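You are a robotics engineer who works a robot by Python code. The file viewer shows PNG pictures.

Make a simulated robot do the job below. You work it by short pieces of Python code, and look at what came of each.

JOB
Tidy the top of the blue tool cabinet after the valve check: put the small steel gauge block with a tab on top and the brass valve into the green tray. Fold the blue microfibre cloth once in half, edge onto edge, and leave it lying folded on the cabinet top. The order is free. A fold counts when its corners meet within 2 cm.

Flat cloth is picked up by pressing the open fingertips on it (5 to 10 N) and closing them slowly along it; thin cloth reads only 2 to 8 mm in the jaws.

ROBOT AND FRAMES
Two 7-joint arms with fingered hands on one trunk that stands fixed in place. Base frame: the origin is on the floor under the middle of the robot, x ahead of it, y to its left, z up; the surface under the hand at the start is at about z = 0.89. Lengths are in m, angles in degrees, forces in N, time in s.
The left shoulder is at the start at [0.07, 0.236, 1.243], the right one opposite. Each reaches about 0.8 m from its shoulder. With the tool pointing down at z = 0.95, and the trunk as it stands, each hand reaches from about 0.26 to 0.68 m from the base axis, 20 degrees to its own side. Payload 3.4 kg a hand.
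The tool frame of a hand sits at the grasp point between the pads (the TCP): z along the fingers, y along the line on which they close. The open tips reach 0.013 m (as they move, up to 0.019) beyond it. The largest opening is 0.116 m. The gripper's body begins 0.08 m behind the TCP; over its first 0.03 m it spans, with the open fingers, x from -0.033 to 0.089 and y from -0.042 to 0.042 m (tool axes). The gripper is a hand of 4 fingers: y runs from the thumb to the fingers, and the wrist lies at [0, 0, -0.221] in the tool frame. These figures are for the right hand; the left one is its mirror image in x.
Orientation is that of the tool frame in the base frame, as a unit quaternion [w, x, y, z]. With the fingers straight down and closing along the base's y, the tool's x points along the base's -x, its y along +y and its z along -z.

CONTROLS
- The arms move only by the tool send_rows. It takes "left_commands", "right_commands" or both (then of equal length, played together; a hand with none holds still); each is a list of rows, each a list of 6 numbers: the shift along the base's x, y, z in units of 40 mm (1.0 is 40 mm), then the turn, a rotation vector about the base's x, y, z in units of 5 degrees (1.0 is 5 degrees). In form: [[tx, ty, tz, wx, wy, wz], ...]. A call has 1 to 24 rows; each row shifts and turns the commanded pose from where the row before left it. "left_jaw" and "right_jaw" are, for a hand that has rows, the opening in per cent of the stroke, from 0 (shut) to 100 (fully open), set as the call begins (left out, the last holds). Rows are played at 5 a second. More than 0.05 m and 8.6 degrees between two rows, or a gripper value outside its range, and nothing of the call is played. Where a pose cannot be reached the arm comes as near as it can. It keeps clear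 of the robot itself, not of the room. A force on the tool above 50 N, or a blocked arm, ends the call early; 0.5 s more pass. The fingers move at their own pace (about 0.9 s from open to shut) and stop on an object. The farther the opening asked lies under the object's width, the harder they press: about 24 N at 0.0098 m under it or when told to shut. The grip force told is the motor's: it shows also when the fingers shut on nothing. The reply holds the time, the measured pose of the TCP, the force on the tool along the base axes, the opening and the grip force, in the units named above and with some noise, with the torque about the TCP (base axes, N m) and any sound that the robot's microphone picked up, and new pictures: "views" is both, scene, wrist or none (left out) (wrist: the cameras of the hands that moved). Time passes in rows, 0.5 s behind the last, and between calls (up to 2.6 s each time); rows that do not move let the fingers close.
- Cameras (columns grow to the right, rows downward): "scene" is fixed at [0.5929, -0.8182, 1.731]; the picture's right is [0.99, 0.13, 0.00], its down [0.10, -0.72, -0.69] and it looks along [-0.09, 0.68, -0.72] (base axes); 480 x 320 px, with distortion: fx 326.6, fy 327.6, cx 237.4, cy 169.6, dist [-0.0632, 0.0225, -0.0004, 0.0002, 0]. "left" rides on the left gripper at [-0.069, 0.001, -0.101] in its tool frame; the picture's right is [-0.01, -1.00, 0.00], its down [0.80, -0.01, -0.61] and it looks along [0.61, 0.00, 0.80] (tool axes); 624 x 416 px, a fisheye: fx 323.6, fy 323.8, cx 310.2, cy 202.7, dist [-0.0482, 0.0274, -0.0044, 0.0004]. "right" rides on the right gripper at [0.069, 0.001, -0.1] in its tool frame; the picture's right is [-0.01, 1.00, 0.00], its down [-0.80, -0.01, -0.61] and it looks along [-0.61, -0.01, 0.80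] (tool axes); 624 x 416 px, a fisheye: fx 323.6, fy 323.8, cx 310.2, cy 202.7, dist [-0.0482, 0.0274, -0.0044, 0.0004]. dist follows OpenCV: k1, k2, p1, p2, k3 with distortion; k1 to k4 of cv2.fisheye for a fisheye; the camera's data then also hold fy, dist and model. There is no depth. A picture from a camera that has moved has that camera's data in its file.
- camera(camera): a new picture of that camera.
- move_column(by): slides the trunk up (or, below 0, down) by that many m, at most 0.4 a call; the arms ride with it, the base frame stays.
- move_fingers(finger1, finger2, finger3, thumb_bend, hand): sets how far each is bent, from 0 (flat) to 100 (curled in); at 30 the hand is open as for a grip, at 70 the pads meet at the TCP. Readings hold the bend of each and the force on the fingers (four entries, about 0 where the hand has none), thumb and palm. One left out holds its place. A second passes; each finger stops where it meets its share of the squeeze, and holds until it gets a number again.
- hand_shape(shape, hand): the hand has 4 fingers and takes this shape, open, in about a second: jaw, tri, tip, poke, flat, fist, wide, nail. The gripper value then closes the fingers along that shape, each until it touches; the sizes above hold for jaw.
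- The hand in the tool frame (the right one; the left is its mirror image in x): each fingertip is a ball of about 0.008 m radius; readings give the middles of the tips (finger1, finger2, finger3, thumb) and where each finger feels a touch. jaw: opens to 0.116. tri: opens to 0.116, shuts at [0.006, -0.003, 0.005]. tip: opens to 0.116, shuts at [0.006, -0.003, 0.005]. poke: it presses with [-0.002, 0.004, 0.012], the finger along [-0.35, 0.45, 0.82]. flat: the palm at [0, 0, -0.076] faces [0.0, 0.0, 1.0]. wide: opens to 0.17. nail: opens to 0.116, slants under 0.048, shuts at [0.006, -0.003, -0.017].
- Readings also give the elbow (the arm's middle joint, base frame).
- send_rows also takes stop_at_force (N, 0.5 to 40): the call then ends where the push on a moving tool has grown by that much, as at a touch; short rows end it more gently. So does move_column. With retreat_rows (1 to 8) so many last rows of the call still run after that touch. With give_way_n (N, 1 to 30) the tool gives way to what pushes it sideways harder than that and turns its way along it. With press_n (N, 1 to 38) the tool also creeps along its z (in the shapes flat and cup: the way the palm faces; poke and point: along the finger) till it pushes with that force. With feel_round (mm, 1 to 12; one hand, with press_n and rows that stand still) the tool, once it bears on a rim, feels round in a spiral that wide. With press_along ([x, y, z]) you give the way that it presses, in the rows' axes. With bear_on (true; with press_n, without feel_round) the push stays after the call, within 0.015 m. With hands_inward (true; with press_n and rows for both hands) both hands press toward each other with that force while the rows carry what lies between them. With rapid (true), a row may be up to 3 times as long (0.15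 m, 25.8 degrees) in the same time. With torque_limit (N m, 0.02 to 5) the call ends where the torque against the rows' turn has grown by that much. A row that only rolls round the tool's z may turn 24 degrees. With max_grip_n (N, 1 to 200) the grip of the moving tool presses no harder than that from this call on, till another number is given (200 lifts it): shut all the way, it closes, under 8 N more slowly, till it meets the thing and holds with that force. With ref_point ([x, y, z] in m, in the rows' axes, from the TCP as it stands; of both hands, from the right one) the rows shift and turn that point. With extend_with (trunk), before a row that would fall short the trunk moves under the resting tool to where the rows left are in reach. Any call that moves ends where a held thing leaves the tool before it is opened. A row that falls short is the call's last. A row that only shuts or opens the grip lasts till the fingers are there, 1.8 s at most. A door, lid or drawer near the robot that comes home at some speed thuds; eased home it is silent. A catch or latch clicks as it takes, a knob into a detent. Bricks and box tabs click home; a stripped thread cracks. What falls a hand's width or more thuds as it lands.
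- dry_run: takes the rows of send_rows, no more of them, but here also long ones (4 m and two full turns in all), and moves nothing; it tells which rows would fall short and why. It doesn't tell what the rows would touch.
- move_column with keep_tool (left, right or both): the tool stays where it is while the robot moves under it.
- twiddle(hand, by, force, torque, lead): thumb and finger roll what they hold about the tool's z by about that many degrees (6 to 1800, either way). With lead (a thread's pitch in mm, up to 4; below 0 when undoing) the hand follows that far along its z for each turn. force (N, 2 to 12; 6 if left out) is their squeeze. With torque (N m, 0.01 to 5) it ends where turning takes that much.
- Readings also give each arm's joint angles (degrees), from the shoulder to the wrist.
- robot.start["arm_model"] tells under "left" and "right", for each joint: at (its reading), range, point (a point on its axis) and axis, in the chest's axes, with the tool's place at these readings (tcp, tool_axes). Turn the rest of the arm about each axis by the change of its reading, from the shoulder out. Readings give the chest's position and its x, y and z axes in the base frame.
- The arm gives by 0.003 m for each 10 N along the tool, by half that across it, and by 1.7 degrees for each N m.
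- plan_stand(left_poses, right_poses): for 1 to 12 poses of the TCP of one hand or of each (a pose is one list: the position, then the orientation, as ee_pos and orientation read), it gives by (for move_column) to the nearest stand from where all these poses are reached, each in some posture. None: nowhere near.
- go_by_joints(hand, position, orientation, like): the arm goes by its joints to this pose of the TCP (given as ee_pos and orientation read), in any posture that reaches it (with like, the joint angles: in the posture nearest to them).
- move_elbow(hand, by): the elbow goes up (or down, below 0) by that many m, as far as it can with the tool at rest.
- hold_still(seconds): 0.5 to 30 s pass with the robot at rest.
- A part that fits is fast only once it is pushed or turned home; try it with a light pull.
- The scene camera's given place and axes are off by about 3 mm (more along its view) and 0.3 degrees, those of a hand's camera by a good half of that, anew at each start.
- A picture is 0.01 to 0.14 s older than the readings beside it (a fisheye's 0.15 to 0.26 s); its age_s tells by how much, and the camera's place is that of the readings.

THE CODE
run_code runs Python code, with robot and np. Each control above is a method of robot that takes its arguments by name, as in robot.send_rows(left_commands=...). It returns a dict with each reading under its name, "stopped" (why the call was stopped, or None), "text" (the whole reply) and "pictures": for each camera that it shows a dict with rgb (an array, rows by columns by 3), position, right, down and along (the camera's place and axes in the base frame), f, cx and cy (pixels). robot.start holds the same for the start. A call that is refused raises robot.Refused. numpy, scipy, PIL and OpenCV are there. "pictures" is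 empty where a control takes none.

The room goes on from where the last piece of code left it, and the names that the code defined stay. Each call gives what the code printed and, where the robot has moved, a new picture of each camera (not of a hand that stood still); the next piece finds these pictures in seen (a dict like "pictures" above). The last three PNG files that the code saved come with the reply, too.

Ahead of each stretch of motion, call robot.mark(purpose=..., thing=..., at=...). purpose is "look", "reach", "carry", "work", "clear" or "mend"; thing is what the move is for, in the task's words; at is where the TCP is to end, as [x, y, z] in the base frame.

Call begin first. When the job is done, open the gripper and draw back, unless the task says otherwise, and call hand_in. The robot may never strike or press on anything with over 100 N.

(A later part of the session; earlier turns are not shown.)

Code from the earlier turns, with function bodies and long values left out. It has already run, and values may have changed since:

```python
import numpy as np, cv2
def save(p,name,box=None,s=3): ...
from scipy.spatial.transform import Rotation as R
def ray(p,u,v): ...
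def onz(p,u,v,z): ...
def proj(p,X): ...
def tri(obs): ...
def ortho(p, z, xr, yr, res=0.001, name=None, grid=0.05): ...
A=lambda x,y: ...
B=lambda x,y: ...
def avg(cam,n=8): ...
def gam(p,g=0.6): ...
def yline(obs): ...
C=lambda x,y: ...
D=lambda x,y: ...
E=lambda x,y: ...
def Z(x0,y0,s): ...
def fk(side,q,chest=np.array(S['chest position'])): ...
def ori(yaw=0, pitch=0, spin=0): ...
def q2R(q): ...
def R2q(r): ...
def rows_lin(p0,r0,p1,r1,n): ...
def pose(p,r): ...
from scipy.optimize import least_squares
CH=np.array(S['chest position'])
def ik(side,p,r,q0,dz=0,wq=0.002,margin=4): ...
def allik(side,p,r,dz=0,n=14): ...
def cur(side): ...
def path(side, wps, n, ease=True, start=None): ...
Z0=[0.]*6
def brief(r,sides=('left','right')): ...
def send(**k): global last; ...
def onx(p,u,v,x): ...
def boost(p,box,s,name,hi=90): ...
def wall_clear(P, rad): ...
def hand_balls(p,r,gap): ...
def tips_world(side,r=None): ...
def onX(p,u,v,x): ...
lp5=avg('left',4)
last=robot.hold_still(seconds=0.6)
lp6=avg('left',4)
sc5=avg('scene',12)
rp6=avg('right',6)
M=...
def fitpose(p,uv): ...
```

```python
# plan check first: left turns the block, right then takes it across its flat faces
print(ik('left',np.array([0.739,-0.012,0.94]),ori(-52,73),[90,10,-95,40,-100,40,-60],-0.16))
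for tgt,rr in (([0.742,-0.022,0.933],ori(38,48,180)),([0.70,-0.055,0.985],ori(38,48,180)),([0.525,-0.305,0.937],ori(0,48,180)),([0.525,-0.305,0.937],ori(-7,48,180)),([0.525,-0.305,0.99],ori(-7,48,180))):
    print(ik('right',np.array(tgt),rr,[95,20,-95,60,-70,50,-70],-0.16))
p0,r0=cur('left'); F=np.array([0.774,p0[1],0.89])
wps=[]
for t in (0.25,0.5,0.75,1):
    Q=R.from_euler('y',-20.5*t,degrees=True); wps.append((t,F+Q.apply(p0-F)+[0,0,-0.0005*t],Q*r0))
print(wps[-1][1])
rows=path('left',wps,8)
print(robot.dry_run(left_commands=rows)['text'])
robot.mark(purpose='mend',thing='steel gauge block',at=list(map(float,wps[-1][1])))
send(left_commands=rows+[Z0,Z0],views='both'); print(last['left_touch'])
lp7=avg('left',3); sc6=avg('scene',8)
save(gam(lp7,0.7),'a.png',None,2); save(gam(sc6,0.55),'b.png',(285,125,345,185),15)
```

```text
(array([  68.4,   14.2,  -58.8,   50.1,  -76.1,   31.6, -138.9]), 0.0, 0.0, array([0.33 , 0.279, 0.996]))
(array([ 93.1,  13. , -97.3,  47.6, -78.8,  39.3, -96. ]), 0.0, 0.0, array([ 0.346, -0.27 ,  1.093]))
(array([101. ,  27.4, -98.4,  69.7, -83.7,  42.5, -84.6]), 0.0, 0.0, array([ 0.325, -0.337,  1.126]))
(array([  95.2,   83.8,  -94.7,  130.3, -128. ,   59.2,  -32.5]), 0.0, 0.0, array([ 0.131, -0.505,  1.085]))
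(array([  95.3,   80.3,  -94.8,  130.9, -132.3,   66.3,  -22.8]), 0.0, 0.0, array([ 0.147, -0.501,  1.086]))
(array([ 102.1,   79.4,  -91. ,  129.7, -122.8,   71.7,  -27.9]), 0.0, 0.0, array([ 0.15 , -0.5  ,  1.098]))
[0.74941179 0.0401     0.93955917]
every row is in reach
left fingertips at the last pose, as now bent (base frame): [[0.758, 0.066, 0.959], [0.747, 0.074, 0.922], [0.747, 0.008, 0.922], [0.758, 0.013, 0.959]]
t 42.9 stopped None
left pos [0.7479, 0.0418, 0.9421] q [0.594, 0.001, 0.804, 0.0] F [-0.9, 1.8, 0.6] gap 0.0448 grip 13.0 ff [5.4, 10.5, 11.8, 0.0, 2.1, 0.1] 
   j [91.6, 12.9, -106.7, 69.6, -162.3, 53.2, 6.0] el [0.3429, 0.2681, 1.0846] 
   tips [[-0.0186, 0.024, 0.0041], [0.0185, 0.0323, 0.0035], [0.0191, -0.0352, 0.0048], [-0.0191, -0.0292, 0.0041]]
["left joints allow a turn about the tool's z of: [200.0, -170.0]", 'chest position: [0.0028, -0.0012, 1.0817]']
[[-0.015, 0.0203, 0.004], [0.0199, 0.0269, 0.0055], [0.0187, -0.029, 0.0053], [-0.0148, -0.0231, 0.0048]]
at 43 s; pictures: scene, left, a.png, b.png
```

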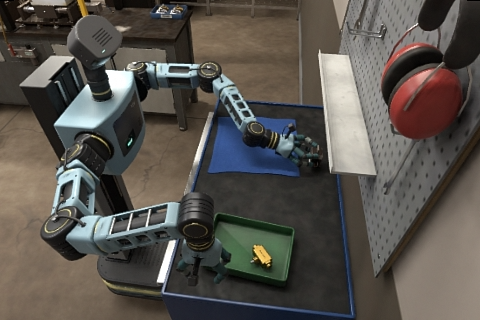

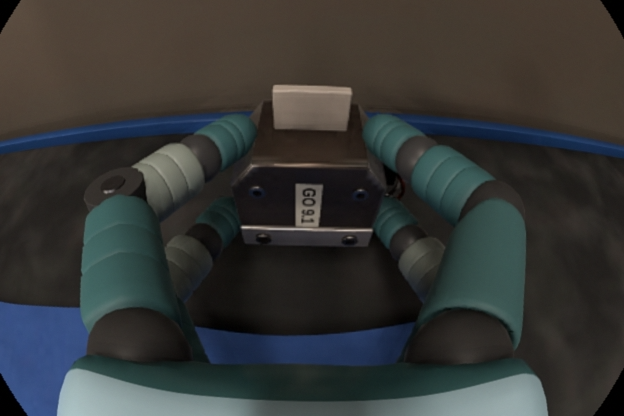

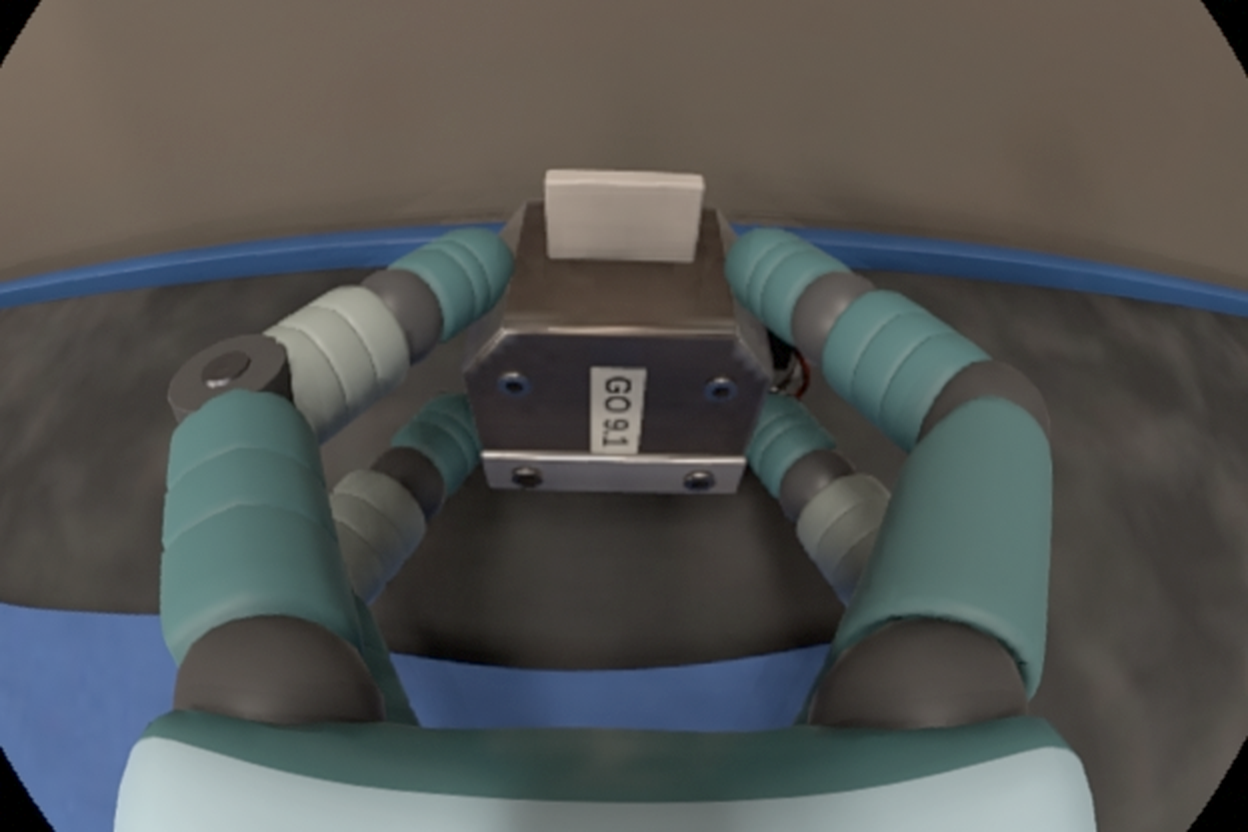

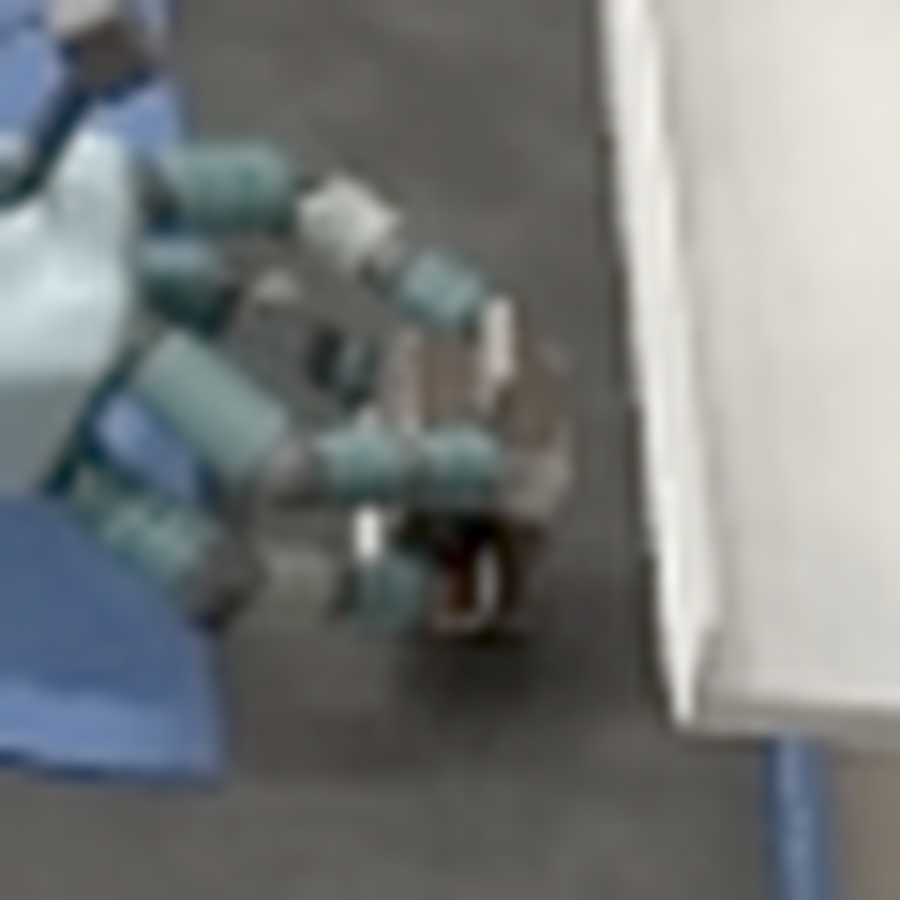

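```python
print(fitpose(lp7,np.array([B(*q) for q in ((735,332),(503,329),(773,380),(463,372),(704,183),(545,181),(746,458),(482,454),(738,492),(489,487))])))
p0,r0=cur('left'); c0=np.array([0.7585,0.0415,p0[2]]); c1=np.array([0.746,-0.02,p0[2]])
wps=[]
for t in (0.25,0.5,0.75,1):
    Q=R.from_euler('z',-52*t,degrees=True); wps.append((t,c0+(c1-c0)*t+Q.apply(p0-c0),Q*r0))
rows=path('left',wps,14)
d=robot.dry_run(left_commands=rows)['text']; print(d,wps[-1][1])
assert d.startswith('every')
robot.mark(purpose='mend',thing='steel gauge block',at=list(map(float,wps[-1][1])))
send(left_commands=rows+[Z0,Z0],views='both'); print(last['left_touch'])
lp8=avg('left',3); sc7=avg('scene',8)
save(gam(lp8,0.7),'a.png',None,2); save(gam(sc7,0.55),'b.png',(275,130,345,190),14)
```

```text
(array([-0.017 , -0.0026, -0.0005]), array([1.3, 2.8, 0. ]), np.float64(2.0))
every row is in reach
left fingertips at the last pose, as now bent (base frame): [[0.765, -0.004, 0.959], [0.764, 0.009, 0.922], [0.712, -0.032, 0.922], [0.723, -0.037, 0.959]] [ 0.73971039 -0.01146239  0.9421    ]
t 46.8 stopped None
left pos [0.741, -0.0096, 0.9437] q [0.537, 0.342, 0.729, -0.252] F [1.1, 0.5, -0.5] gap 0.0448 grip 12.1 ff [3.7, 11.1, 12.0, 0.1, 1.4, 0.1] 
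   j [97.7, 13.7, -126.0, 51.8, -143.3, -19.3, -14.8] el [0.3403, 0.2774, 1.1063] 
   tips [[-0.0186, 0.024, 0.0041], [0.0185, 0.0323, 0.0035], [0.0191, -0.0352, 0.0048], [-0.0192, -0.0283, 0.0036]]
["left joints allow a turn about the tool's z of: [170.0, -200.0]", 'chest position: [0.0033, -0.001, 1.0856]']
[[-0.0149, 0.0193, 0.005], [0.0194, 0.0264, 0.0051], [0.0185, -0.0294, 0.0047], [-0.0152, -0.0232, 0.005]]
at 47 s; pictures: scene, left, a.png, b.png
```

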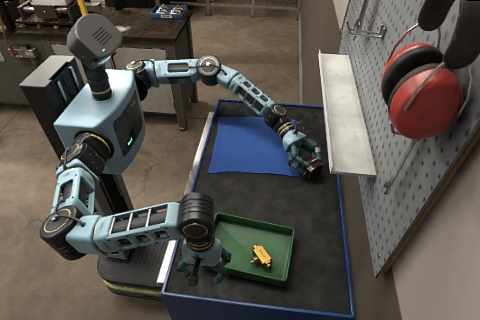

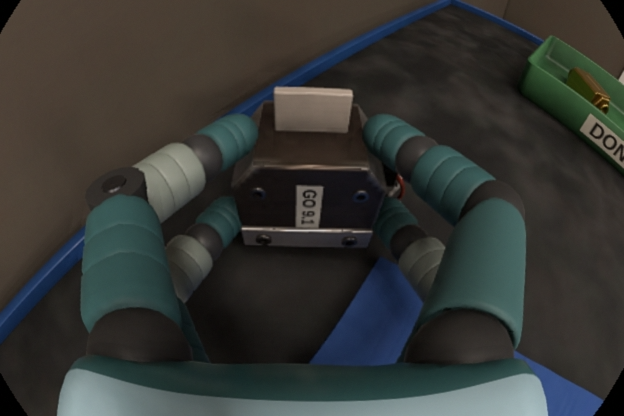

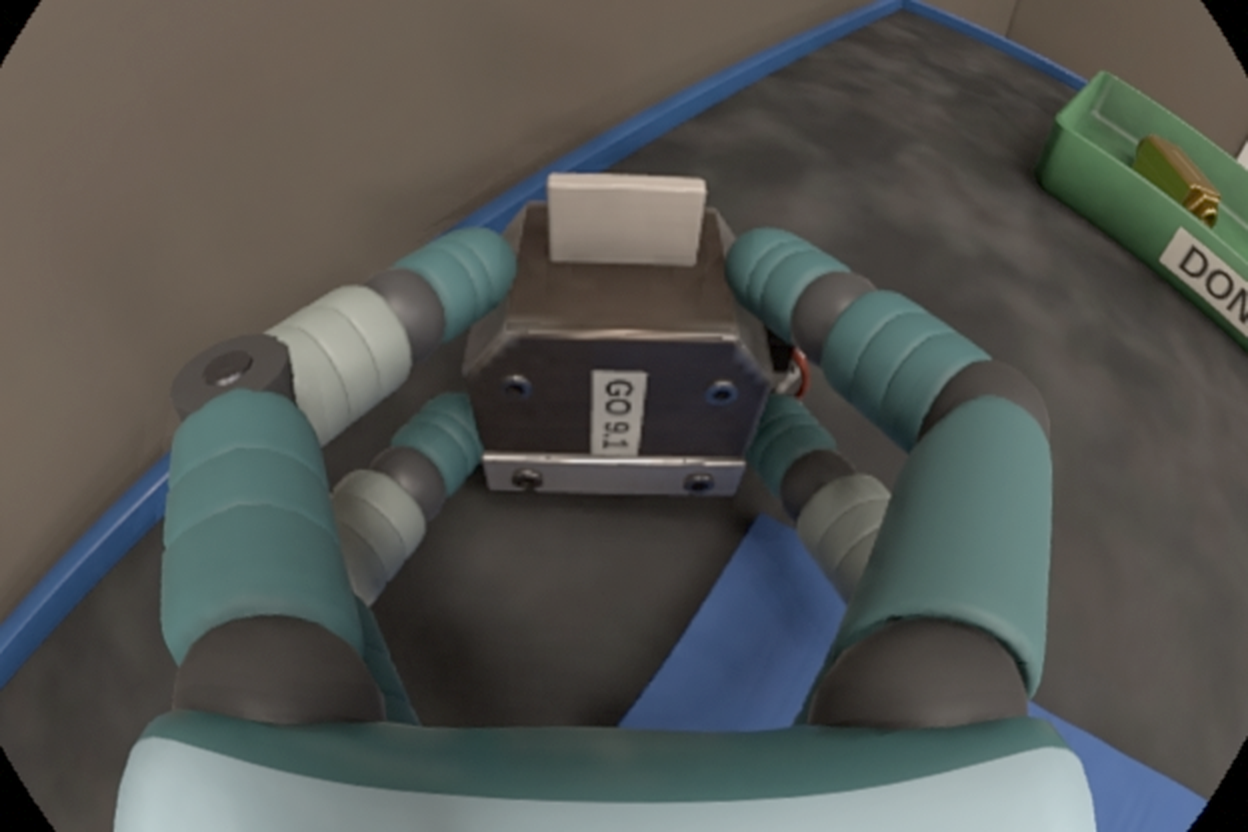

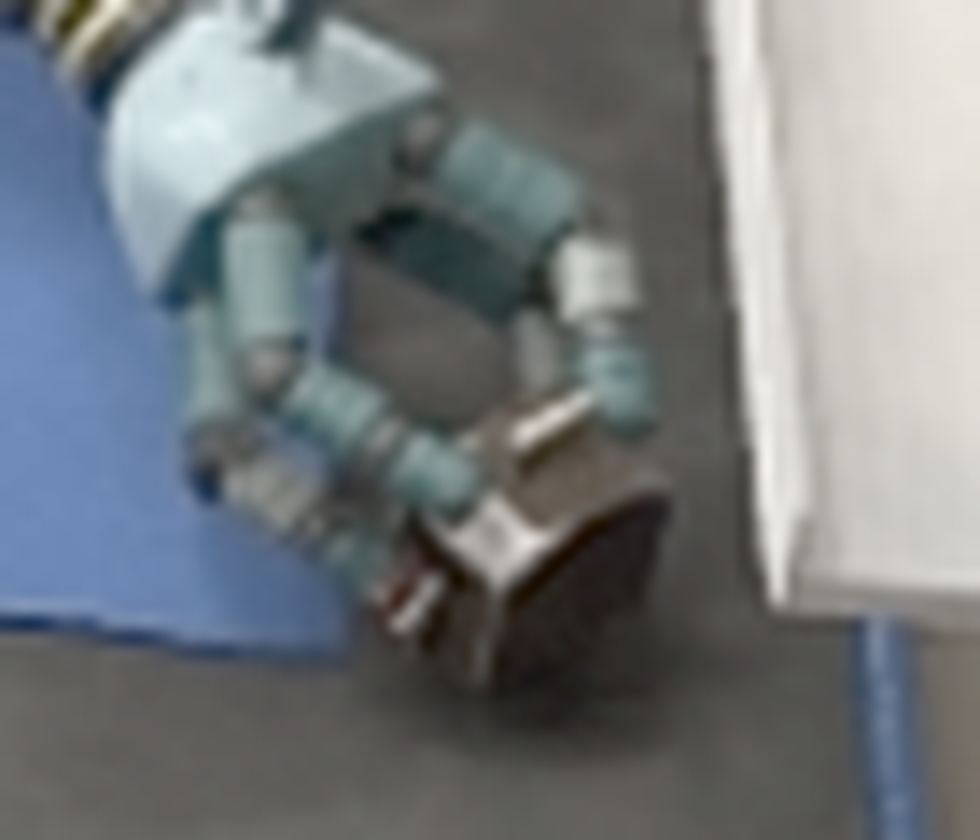

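```python
print(fitpose(lp8,np.array([B(*q) for q in ((735,338),(506,334),(775,385),(464,376),(707,188),(548,184),(746,462),(483,457),(739,496),(489,490))])))
p0,r0=cur('left'); back=p0-0.07*r0.as_matrix()[:,2]+[0,0,0.012]
robot.mark(purpose='clear',thing='steel gauge block',at=[0.405,0.25,0.97])
send(left_commands=[Z0],left_jaw=80,views='wrist')
save(gam(last['pictures']['left'],0.7),'a.png',None,1.5)
```

```text
(array([-0.0256, -0.0589, -0.0004]), array([  2.6,   1.8, -50.3]), np.float64(2.0))
t 47.9 stopped None
left pos [0.7408, -0.01, 0.9438] q [0.537, 0.342, 0.728, -0.254] F [1.6, -0.1, -1.2] gap 0.0928 grip 0.0 ff [0.0, 0.0, 0.0, 0.1, 0.0, 0.0] 
   j [97.7, 13.7, -126.0, 51.8, -143.2, -19.4, -14.8] el [0.3403, 0.2774, 1.1063] 
   tips [[-0.0191, 0.0544, 0.0041], [0.0195, 0.0544, 0.0054], [0.019, -0.0575, 0.0035], [-0.0184, -0.0541, 0.005]]
["left joints allow a turn about the tool's z of: [170.0, -200.0]", 'chest position: [0.0031, -0.0013, 1.0857]']
at 48 s; pictures: scene, left, a.png
```

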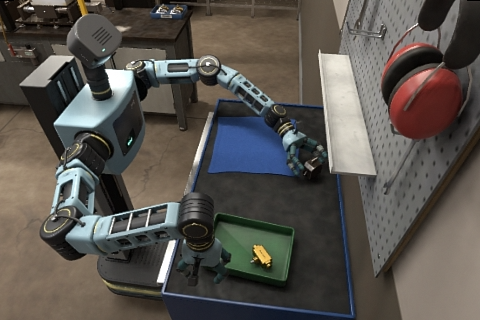

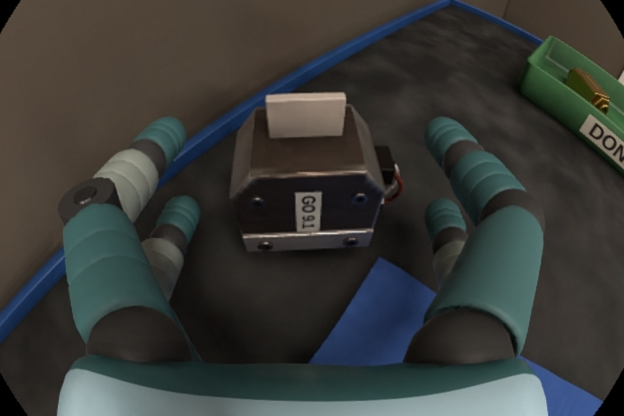

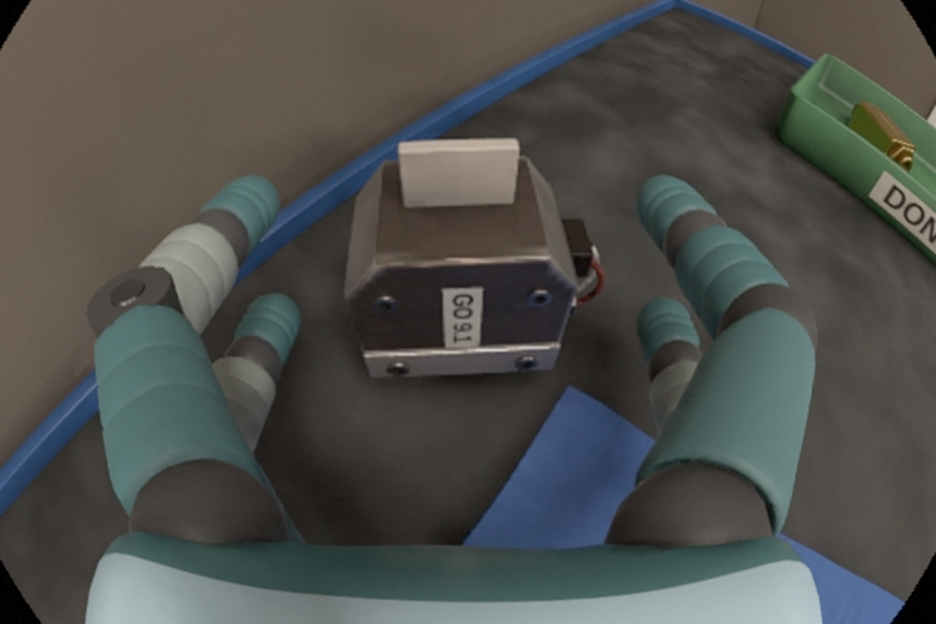

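```python
lp9=avg('left',3)
print(fitpose(lp9,np.array([B(*q) for q in np.array(((549,258),(379,264),(577,292),(345,296),(519,148),(399,151),(561,346),(363,354),(555,369),(370,378)))*2/1.5])))
p0,r0=cur('left'); back=p0-0.075*r0.as_matrix()[:,2]+[0,0,0.025]
rows=path('left',[(1,back,r0)],5)
send(left_commands=rows)
HL=np.array([0.41,0.25,0.975])
s=ik('left',HL,ori(100),[110,50,-95,110,-80,100,40],-0.16); print(s)
for t in np.linspace(0,1,9):
    p,Rm,pts=fk('left',np.array(last['left_joint angles'])*(1-t)+s[0]*t,CH+[0.003,0,-0.162]); print(round(t,2),p.round(3),Rm[:,2].round(2),pts[3].round(2),pts[5].round(2),(p+Rm@[-0.069,0,-0.1]).round(2))
```

```text
(array([-0.0256, -0.0581, -0.0017]), array([  0.6,   1.5, -47.3]), np.float64(3.3))
t 49.4 stopped None
left pos [0.695, 0.0441, 0.9898] q [0.537, 0.342, 0.729, -0.253] F [0.3, 0.4, 0.3] gap 0.0922 grip 0.1 ff [0.0, 0.0, 0.0, 0.0, 0.0, 0.0] 
   j [109.6, 30.9, -127.0, 76.8, -143.6, -14.1, -17.2] el [0.31, 0.3575, 1.1524] 
   tips [[-0.0191, 0.0544, 0.0041], [0.0195, 0.0546, 0.0043], [0.0193, -0.0557, 0.0049], [-0.0184, -0.0541, 0.005]]
["left joints allow a turn about the tool's z of: [170.0, -210.0]", 'chest position: [0.0028, -0.0008, 1.0856]']
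(array([112.4,  64.2, -94.1, 115.7, -74.1, 100.2,  62.6]), 0.0, 0.0, array([0.208, 0.47 , 1.135]))
0.0 [0.695 0.045 0.988] [ 0.61 -0.74 -0.29] [0.31 0.36 1.15] [0.56 0.21 1.05] [0.65 0.1  1.08]
0.12 [0.712 0.08  1.   ] [ 0.75 -0.59 -0.3 ] [0.3  0.37 1.15] [0.55 0.21 1.07] [0.67 0.14 1.09]
0.25 [0.712 0.116 0.999] [ 0.81 -0.44 -0.38] [0.29 0.39 1.15] [0.53 0.21 1.08] [0.67 0.19 1.09]
0.38 [0.695 0.149 0.99 ] [ 0.8  -0.31 -0.5 ] [0.28 0.4  1.15] [0.52 0.22 1.1 ] [0.65 0.22 1.08]
0.5 [0.66  0.175 0.977] [ 0.73 -0.22 -0.65] [0.27 0.42 1.15] [0.5  0.22 1.12] [0.62 0.25 1.06]
0.62 [0.611 0.195 0.966] [ 0.59 -0.15 -0.79] [0.25 0.43 1.14] [0.48 0.23 1.14] [0.58 0.28 1.05]
0.75 [0.55  0.212 0.96 ] [ 0.41 -0.11 -0.91] [0.24 0.45 1.14] [0.46 0.24 1.16] [0.52 0.29 1.05]
0.88 [0.481 0.229 0.964] [ 0.21 -0.06 -0.98] [0.22 0.46 1.14] [0.44 0.24 1.18] [0.46 0.3  1.06]
1.0 [0.41  0.25  0.976] [-0. -0. -1.] [0.21 0.47 1.14] [0.41 0.25 1.2 ] [0.4  0.32 1.08]
at 49 s; pictures: scene, left
```

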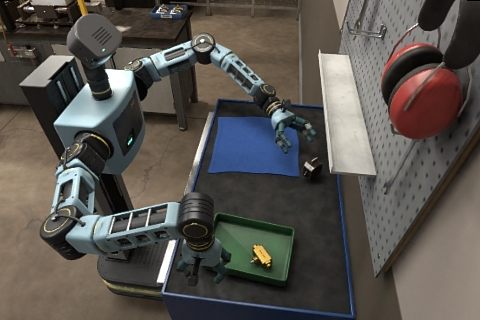

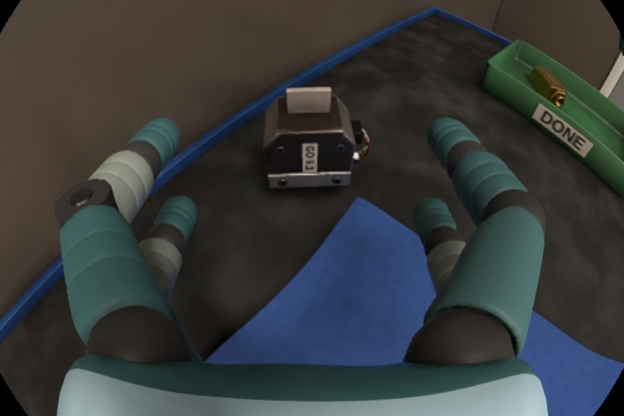

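```python
lp10=avg('left',3)
robot.mark(purpose='reach',thing='blue microfibre cloth',at=[0.41,0.25,0.975])
last=robot.go_by_joints(hand='left',position=list(map(float,HL)),orientation=R2q(ori(100)),like=list(map(float,s[0]))); brief(last)
Bc=np.array([0.748,-0.015,0.929]); RG=ori(42,48,180)
G=Bc-0.0045*RG.as_matrix()[:,2]; pre=G-0.085*RG.as_matrix()[:,2]
print(G,pre,ik('right',G,RG,[95,20,-95,60,-70,50,-70],-0.16))
rows=path('right',[(0.5,[0.59,-0.27,1.02],ori(25,26,132)),(1,pre,RG)],22)
print(robot.dry_run(right_commands=rows+rows_lin(pre,RG,G,RG,2))['text'])
```

```text
t 52.6 stopped None
left pos [0.4094, 0.2503, 0.9747] q [0.001, 0.767, -0.642, -0.001] F [0.4, 0.2, -0.3] gap 0.0923 grip 0.0 ff [0.0, 0.1, 0.0, 0.0, 0.1, 0.0] 
   j [109.9, 64.2, -91.6, 115.6, -74.9, 100.9, 62.8] el [0.2068, 0.4716, 1.136] 
   tips [[-0.019, 0.0552, 0.0042], [0.0195, 0.0546, 0.0043], [0.0193, -0.0557, 0.0049], [-0.0184, -0.0541, 0.005]]
right pos [0.469, -0.4722, 1.0097] q [0.001, -0.706, 0.708, 0.0] F [0.7, 0.1, 0.1] gap 0.0474 grip 0.1 ff [0.0, 0.1, 0.0, 0.0, 0.0, 0.1] 
   j [116.6, 70.3, -97.8, 78.2, -84.7, 108.5, 8.3] el [0.177, -0.4829, 1.1321] 
   tips [[0.0191, 0.0313, 0.0044], [-0.0183, 0.0308, 0.0034], [-0.0187, -0.0315, 0.0039], [0.0188, -0.0311, 0.004]]
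['chest position: [0.0013, -0.001, 1.083]']
[ 0.74551481 -0.01723767  0.93201109] [ 0.69857235 -0.05950485  0.98888719] (array([  91. ,   10.2,  -93.2,   40.7,  -74.2,   42.1, -107.4]), 0.0, 0.0, array([ 0.347, -0.256,  1.085]))
every row is in reach
right fingertips at the last pose, as now bent (base frame): [[0.779, -0.029, 0.944], [0.76, -0.046, 0.915], [0.718, 0.0, 0.915], [0.737, 0.017, 0.944]]
at 53 s; pictures: scene, left
```

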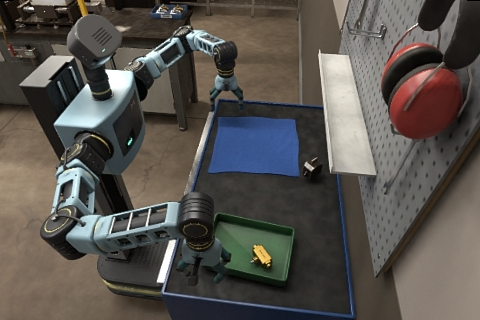

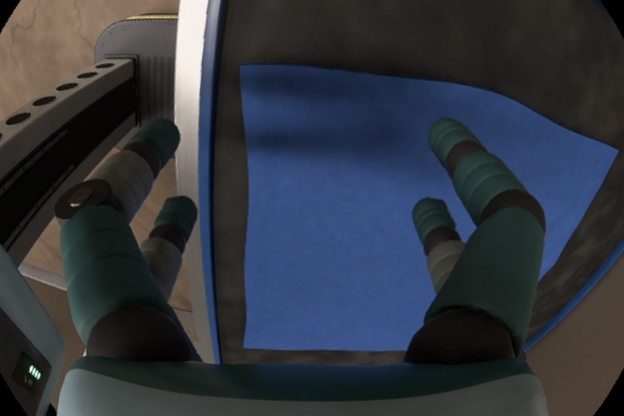

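```python
lp11=avg('left',4)
robot.mark(purpose='reach',thing='steel gauge block',at=list(map(float,G)))
send(right_commands=rows+[Z0],right_jaw=60)
rp7=avg('right',5); sc8=avg('scene',8)
save(gam(rp7,0.65),'a.png',None,2); save(gam(rp7,0.55),'b.png',(230,10,390,170),6); save(gam(sc8,0.55),'c.png',(275,130,345,190),14)
```

```text
t 58.2 stopped None
right pos [0.6997, -0.0594, 0.9889] q [-0.145, 0.853, 0.328, 0.379] F [0.5, -0.2, 0.0] gap 0.068 grip 0.1 ff [0.0, 0.1, 0.0, 0.0, 0.1, 0.0] 
   j [93.7, 28.2, -86.0, 67.8, -87.0, 48.6, -93.0] el [0.3224, -0.3381, 1.106] 
   tips [[0.0193, 0.0414, 0.0046], [-0.0192, 0.0432, 0.0038], [-0.0187, -0.0433, 0.0042], [0.019, -0.0435, 0.0036]]
["right joints allow a turn about the tool's z of: [270.0, -70.0]", 'chest position: [0.0042, 0.0003, 1.0862]']
at 58 s; pictures: scene, right, a.png, b.png, c.png
```

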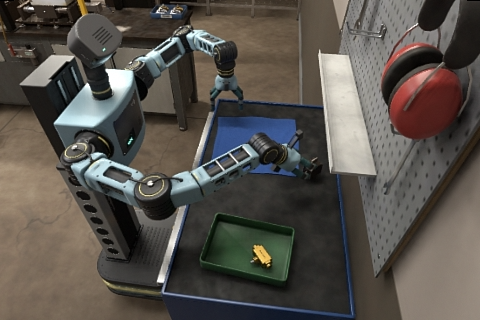

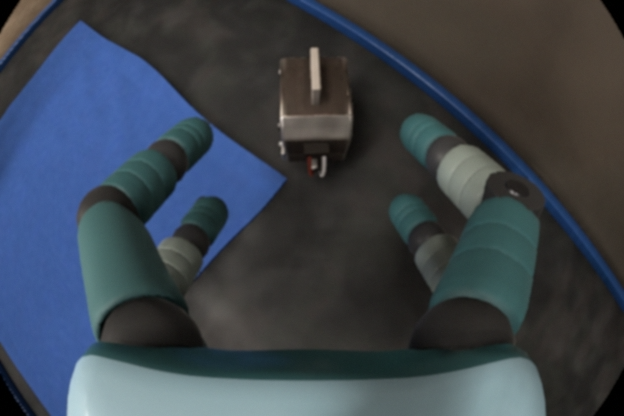

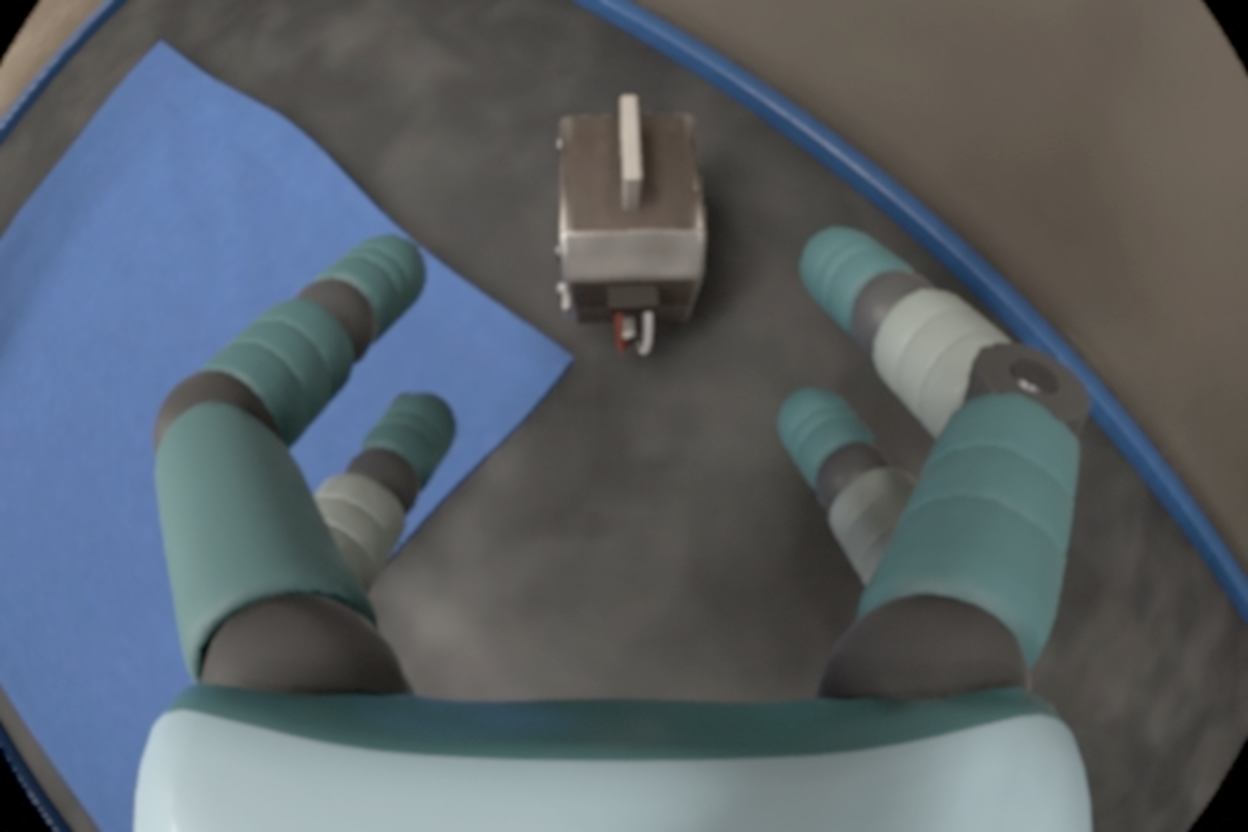

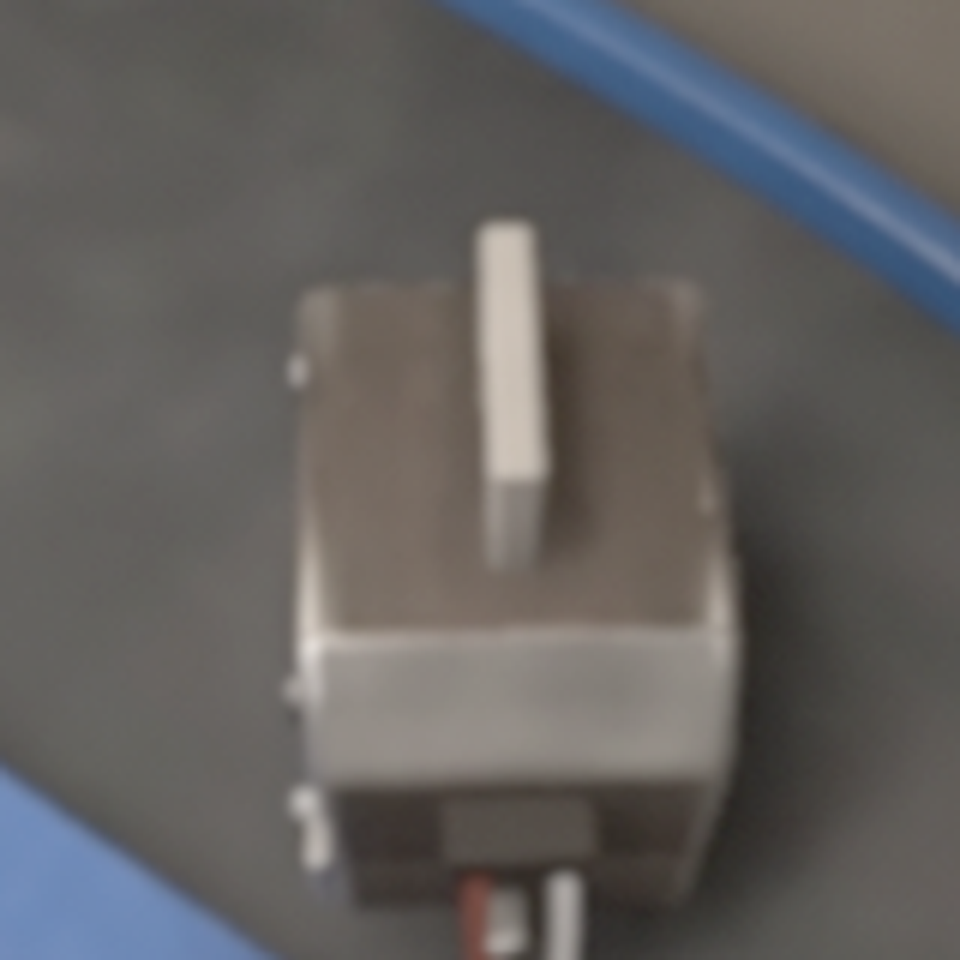

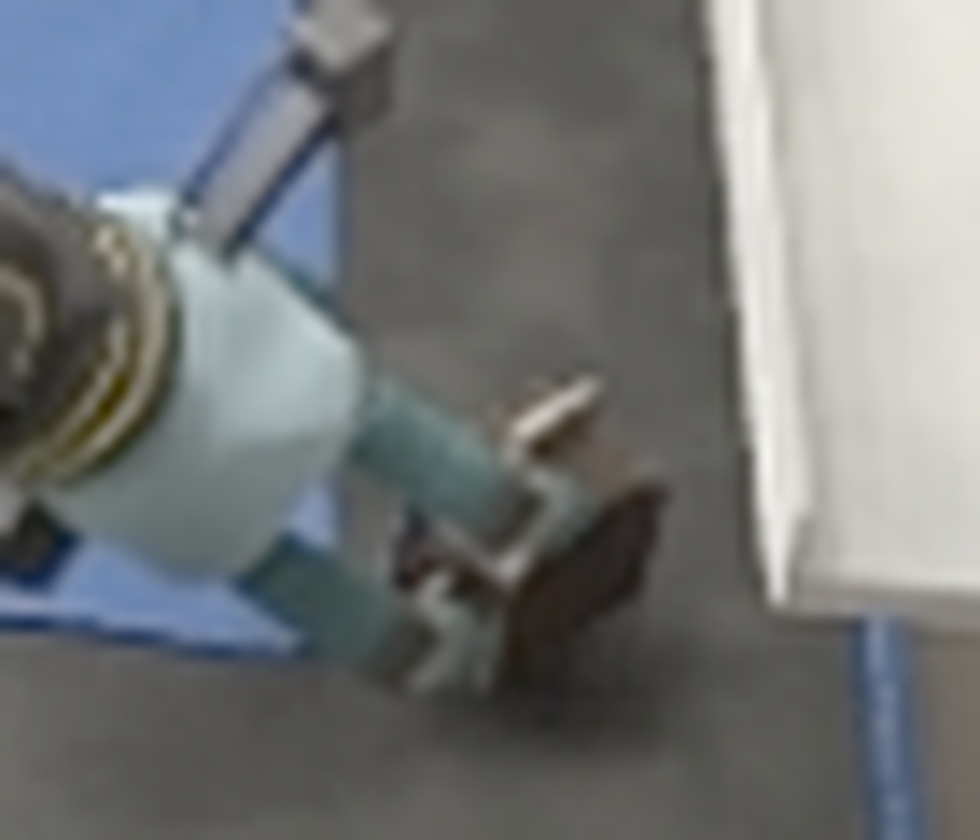

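```python
k=Z(230,10,6); L9=lambda x,y:B(x*2/1.5,y*2/1.5)
for nm,a_,b_ in (('top near -y',(305,640),(549,258)),('top near +y',(303,290),(379,264)),('tab -y',(485,475),(519,148)),('tab +y',(480,226),(399,151)),('low near -y',(312,785),(577,292)),('bottom',(335,900),(555,369))):
    print(nm,tri([(rp7,*k(*a_)),(lp9,*L9(*b_))]))
for z in (0.957,0.961):
    P=np.array([onz(rp7,*k(*q),z) for q in ((305,640),(738,628),(703,287),(303,290))]); print(P.round(4),P.mean(0).round(4),np.degrees(np.arctan2(*((P[3]-P[0]+P[2]-P[1])[[1,0]]))))
print(proj(rp7,tips_world('right'))*2)
print('cloth corner',onz(rp7,*B(574,359),0.892),onz(lp9,*L9(571,386),0.892),tri([(rp7,*B(574,359)),(lp9,*L9(571,386))]))
```

```text
top near -y (array([ 0.7234, -0.018 ,  0.9575]), [0.0001, 0.0001])
top near +y (array([0.7505, 0.0082, 0.9581]), [0.0003, 0.0003])
tab -y (array([ 0.7385, -0.0257,  0.9758]), [0.0008, 0.0008])
tab +y (array([ 0.7577, -0.008 ,  0.9756]), [0.001, 0.001])
low near -y (array([ 0.7166, -0.0236,  0.9452]), [0.0001, 0.0001])
bottom (array([ 0.7159, -0.0223,  0.9087]), [0.001, 0.001])
[[ 0.7234 -0.0179  0.957 ]
 [ 0.749  -0.0448  0.957 ]
 [ 0.776  -0.0192  0.957 ]
 [ 0.7507  0.0087  0.957 ]] [ 0.7498 -0.0183  0.957 ] 43.88145340666954
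[[ 0.7222 -0.0195  0.961 ]
 [ 0.7472 -0.0457  0.961 ]
 [ 0.7734 -0.0208  0.961 ]
 [ 0.7488  0.0064  0.961 ]] [ 0.7479 -0.0199  0.961 ] 43.88145340666961
[[840.81025043 275.15411599]
 [818.53088591 437.04514476]
 [422.31326251 437.04942682]
 [385.25867317 283.64620029]]
cloth corner [ 0.71019642 -0.02795762  0.892     ] [ 0.70952725 -0.02938089  0.892     ] (array([ 0.7096, -0.0284,  0.8939]), [0.0003, 0.0003])
at 58 s; pictures: none, as the robot has not moved
```

```python
Bc=np.array([0.7490,-0.0185,0.931]); RG=ori(43,48,180)
G=Bc-0.0045*RG.as_matrix()[:,2]
robot.mark(purpose='reach',thing='steel gauge block',at=list(map(float,G)))
rows=path('right',[(0.45,G-0.045*RG.as_matrix()[:,2],RG),(1,G,RG)],7)
send(right_commands=rows)
print(tips_world('right').round(4))
assert np.linalg.norm(np.array(last['right_ee_pos'])-G)<0.004
send(right_commands=[Z0]*8,right_jaw=0,max_grip_n=12,views='wrist')
print(tips_world('right').round(4)); print(last['right_touch'])
save(gam(last['pictures']['right'],0.65),'a.png',None,2)
```

```text
t 61.2 stopped None
right pos [0.7467, -0.0203, 0.9345] q [-0.149, 0.851, 0.336, 0.376] F [-0.1, 0.5, -0.3] gap 0.068 grip 0.1 ff [0.1, 0.1, 0.0, 0.0, 0.0, 0.0] 
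   j [87.4, 9.7, -82.9, 38.7, -82.0, 46.2, -110.1] el [0.3426, -0.2562, 1.0761] 
   tips [[0.0193, 0.0414, 0.0046], [-0.0192, 0.0432, 0.0038], [-0.0187, -0.0433, 0.0042], [0.019, -0.0435, 0.0036]]
["right joints allow a turn about the tool's z of: [290.0, -60.0]", 'chest position: [0.0044, 0.0007, 1.0862]']
[[ 0.787  -0.0393  0.9456]
 [ 0.7688 -0.0587  0.9177]
 [ 0.7102  0.0048  0.9179]
 [ 0.7283  0.022   0.9462]]
t 64.3 stopped None
right pos [0.7468, -0.0203, 0.9343] q [-0.148, 0.851, 0.335, 0.375] F [0.2, 0.5, -0.5] gap 0.0358 grip 11.8 ff [10.2, 10.2, 10.6, 0.1, 10.5, 0.1] 
   j [87.4, 9.7, -83.0, 38.7, -82.0, 46.2, -110.1] el [0.3426, -0.2562, 1.0761] 
   tips [[0.0199, 0.0235, 0.0037], [-0.0185, 0.025, 0.0044], [-0.0173, -0.0264, 0.004], [0.019, -0.0238, 0.0047]]
["right joints allow a turn about the tool's z of: [290.0, -60.0]", 'chest position: [0.0045, 0.0024, 1.0854]']
[[ 0.7746 -0.0265  0.9465]
 [ 0.7571 -0.0449  0.9177]
 [ 0.7224 -0.0069  0.9188]
 [ 0.7425  0.0082  0.9452]]
[[0.0191, 0.0185, 0.0034], [-0.0182, 0.0187, 0.0037], [-0.0189, -0.0207, 0.0034], [0.0191, -0.0191, 0.0041]]
at 64 s; pictures: scene, right, a.png
```

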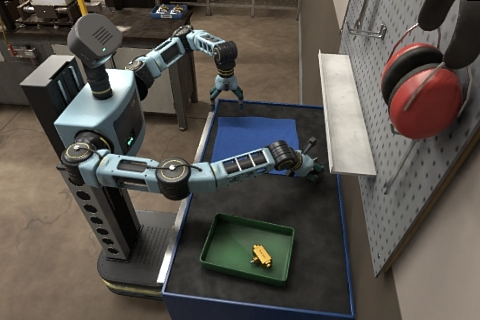

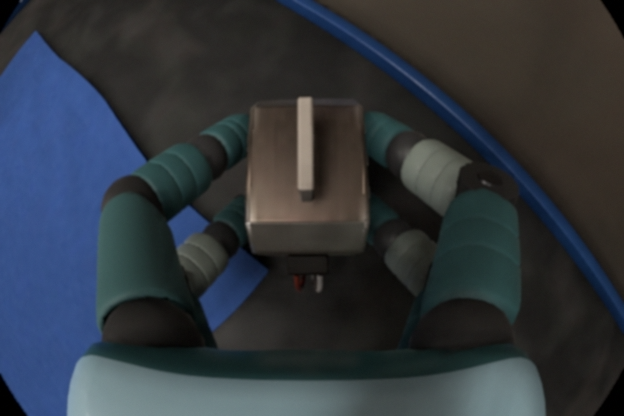

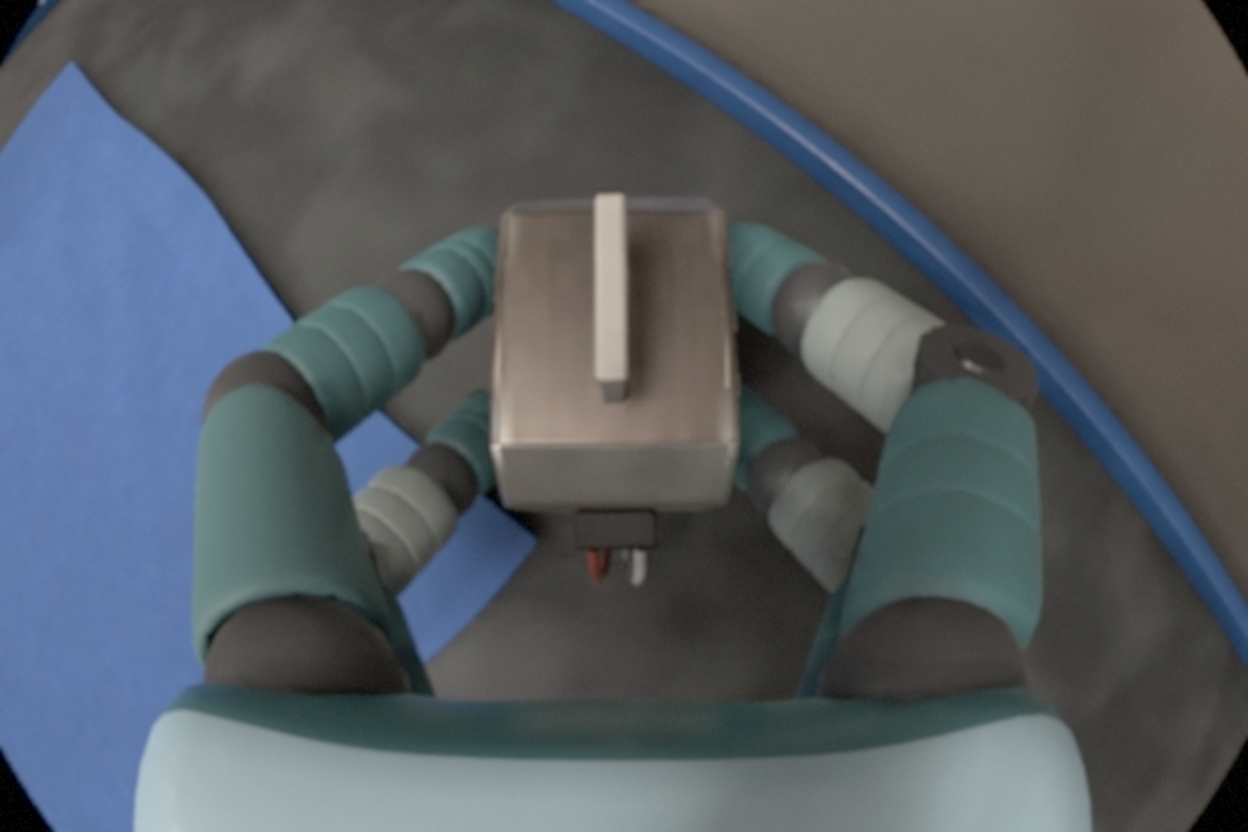

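```python
T=np.array([0.518,-0.324,0.938]); RT=ori(5,48,180)
print(min(wall_clear(P,rad) for P,rad in hand_balls(T,ori(5,48),0.06)))
robot.mark(purpose='carry',thing='steel gauge block',at=list(map(float,T)))
send(right_commands=[[0,0,0.06,0,0,0],[-0.01,-0.01,0.14,0,0,0],[-0.02,-0.02,0.2,0,0,0],Z0],views='wrist')
print(last['right_touch'])
save(gam(last['pictures']['right'],0.65),'a.png',None,2)
rows=path('right',[(0.18,[0.728,-0.045,0.982],ori(41,48,180)),(0.5,[0.625,-0.19,0.997],ori(25,48,180)),(0.83,T+[0.003,0.006,0.053],ori(7,48,180)),(1,T+[0,0,0.010],RT)],24)
print(robot.dry_run(right_commands=rows)['text'])
```

```text
0.01682633807403173
t 65.5 stopped None
right pos [0.7461, -0.0226, 0.9485] q [-0.148, 0.851, 0.335, 0.375] F [-0.4, -0.2, -6.3] gap 0.0358 grip 12.1 ff [10.4, 10.4, 10.4, 0.0, 10.3, 0.0] 
   j [89.0, 10.7, -82.9, 40.4, -82.2, 47.6, -108.6] el [0.3455, -0.2591, 1.0821] 
   tips [[0.0199, 0.0235, 0.0037], [-0.0185, 0.025, 0.0044], [-0.0173, -0.0264, 0.004], [0.019, -0.0238, 0.0047]]
["right joints allow a turn about the tool's z of: [280.0, -60.0]", 'chest position: [0.0041, 0.0014, 1.0854]']
[[0.0193, 0.0185, 0.0041], [-0.0184, 0.0186, 0.0039], [-0.0196, -0.0211, 0.0044], [0.0189, -0.019, 0.0039]]
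every row is in reach
right fingertips at the last pose, as now bent (base frame): [[0.534, -0.346, 0.961], [0.509, -0.348, 0.933], [0.505, -0.298, 0.933], [0.53, -0.298, 0.961]]
at 66 s; pictures: scene, right, a.png
```

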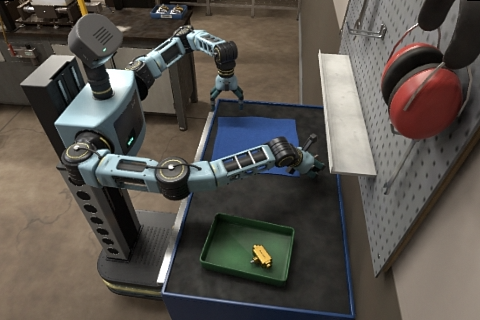

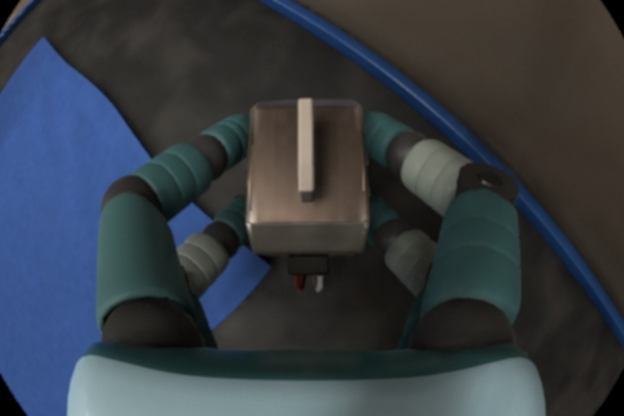

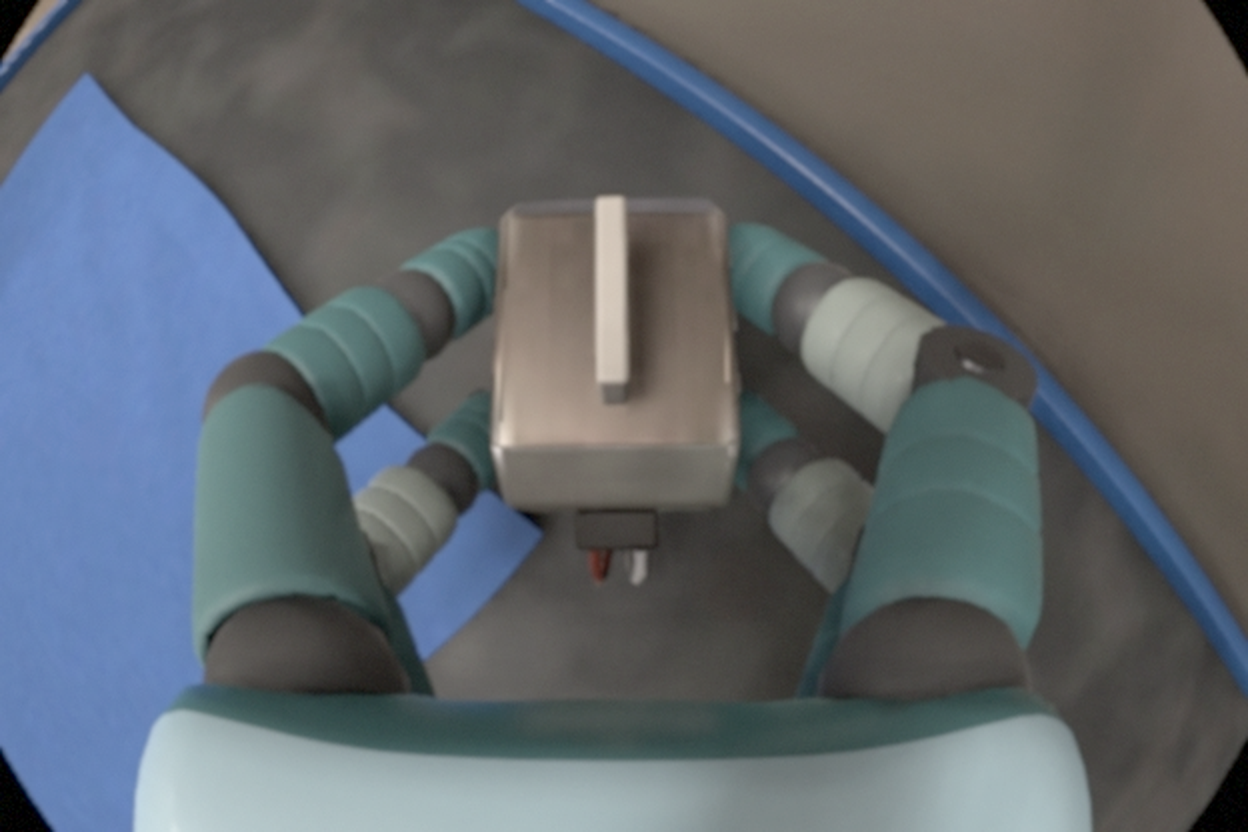

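```python
send(right_commands=rows)
if last['stopped'] is None:
    send(right_commands=[[0,0,-0.06,0,0,0]]*7,stop_at_force=4.5)
```

```text
t 71.5 stopped None
right pos [0.5167, -0.3229, 0.951] q [-0.019, 0.912, 0.04, 0.408] F [-0.1, -0.2, -7.1] gap 0.0356 grip 11.5 ff [10.4, 10.5, 10.6, 0.0, 10.3, 0.0] 
   j [96.3, 90.3, -93.5, 129.9, -119.8, 53.8, -45.4] el [0.0955, -0.5113, 1.0868] 
   tips [[0.0199, 0.0235, 0.0037], [-0.0185, 0.025, 0.0044], [-0.0173, -0.0264, 0.004], [0.019, -0.0238, 0.0047]]
["right joints allow a turn about the tool's z of: [210.0, -120.0]", 'chest position: [0.0019, -0.0018, 1.0845]']
t 73.5 stopped stopped in row 7 (right hand): the force on the tool changed by as much as was asked; the commanded pose now lies on the row's line, as far along as the tool got
right pos [0.5171, -0.3227, 0.9382] q [-0.019, 0.912, 0.04, 0.408] F [0.4, 0.0, -3.6] gap 0.0356 grip 11.7 ff [10.5, 10.8, 10.4, 0.1, 10.5, 0.0] 
   j [94.6, 90.1, -94.3, 130.0, -122.3, 52.4, -43.9] el [0.0974, -0.5109, 1.0867] 
   tips [[0.0199, 0.0235, 0.0037], [-0.0185, 0.025, 0.0044], [-0.0173, -0.0264, 0.004], [0.019, -0.0238, 0.0047]]
["right joints allow a turn about the tool's z of: [210.0, -120.0]", 'chest position: [0.0016, -0.0016, 1.0844]', "stopped in row 7 (right hand): the force on the tool changed by as much as was asked; the commanded pose now lies on the row's line, as far along as the tool got"]
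at 74 s; pictures: scene, right
```

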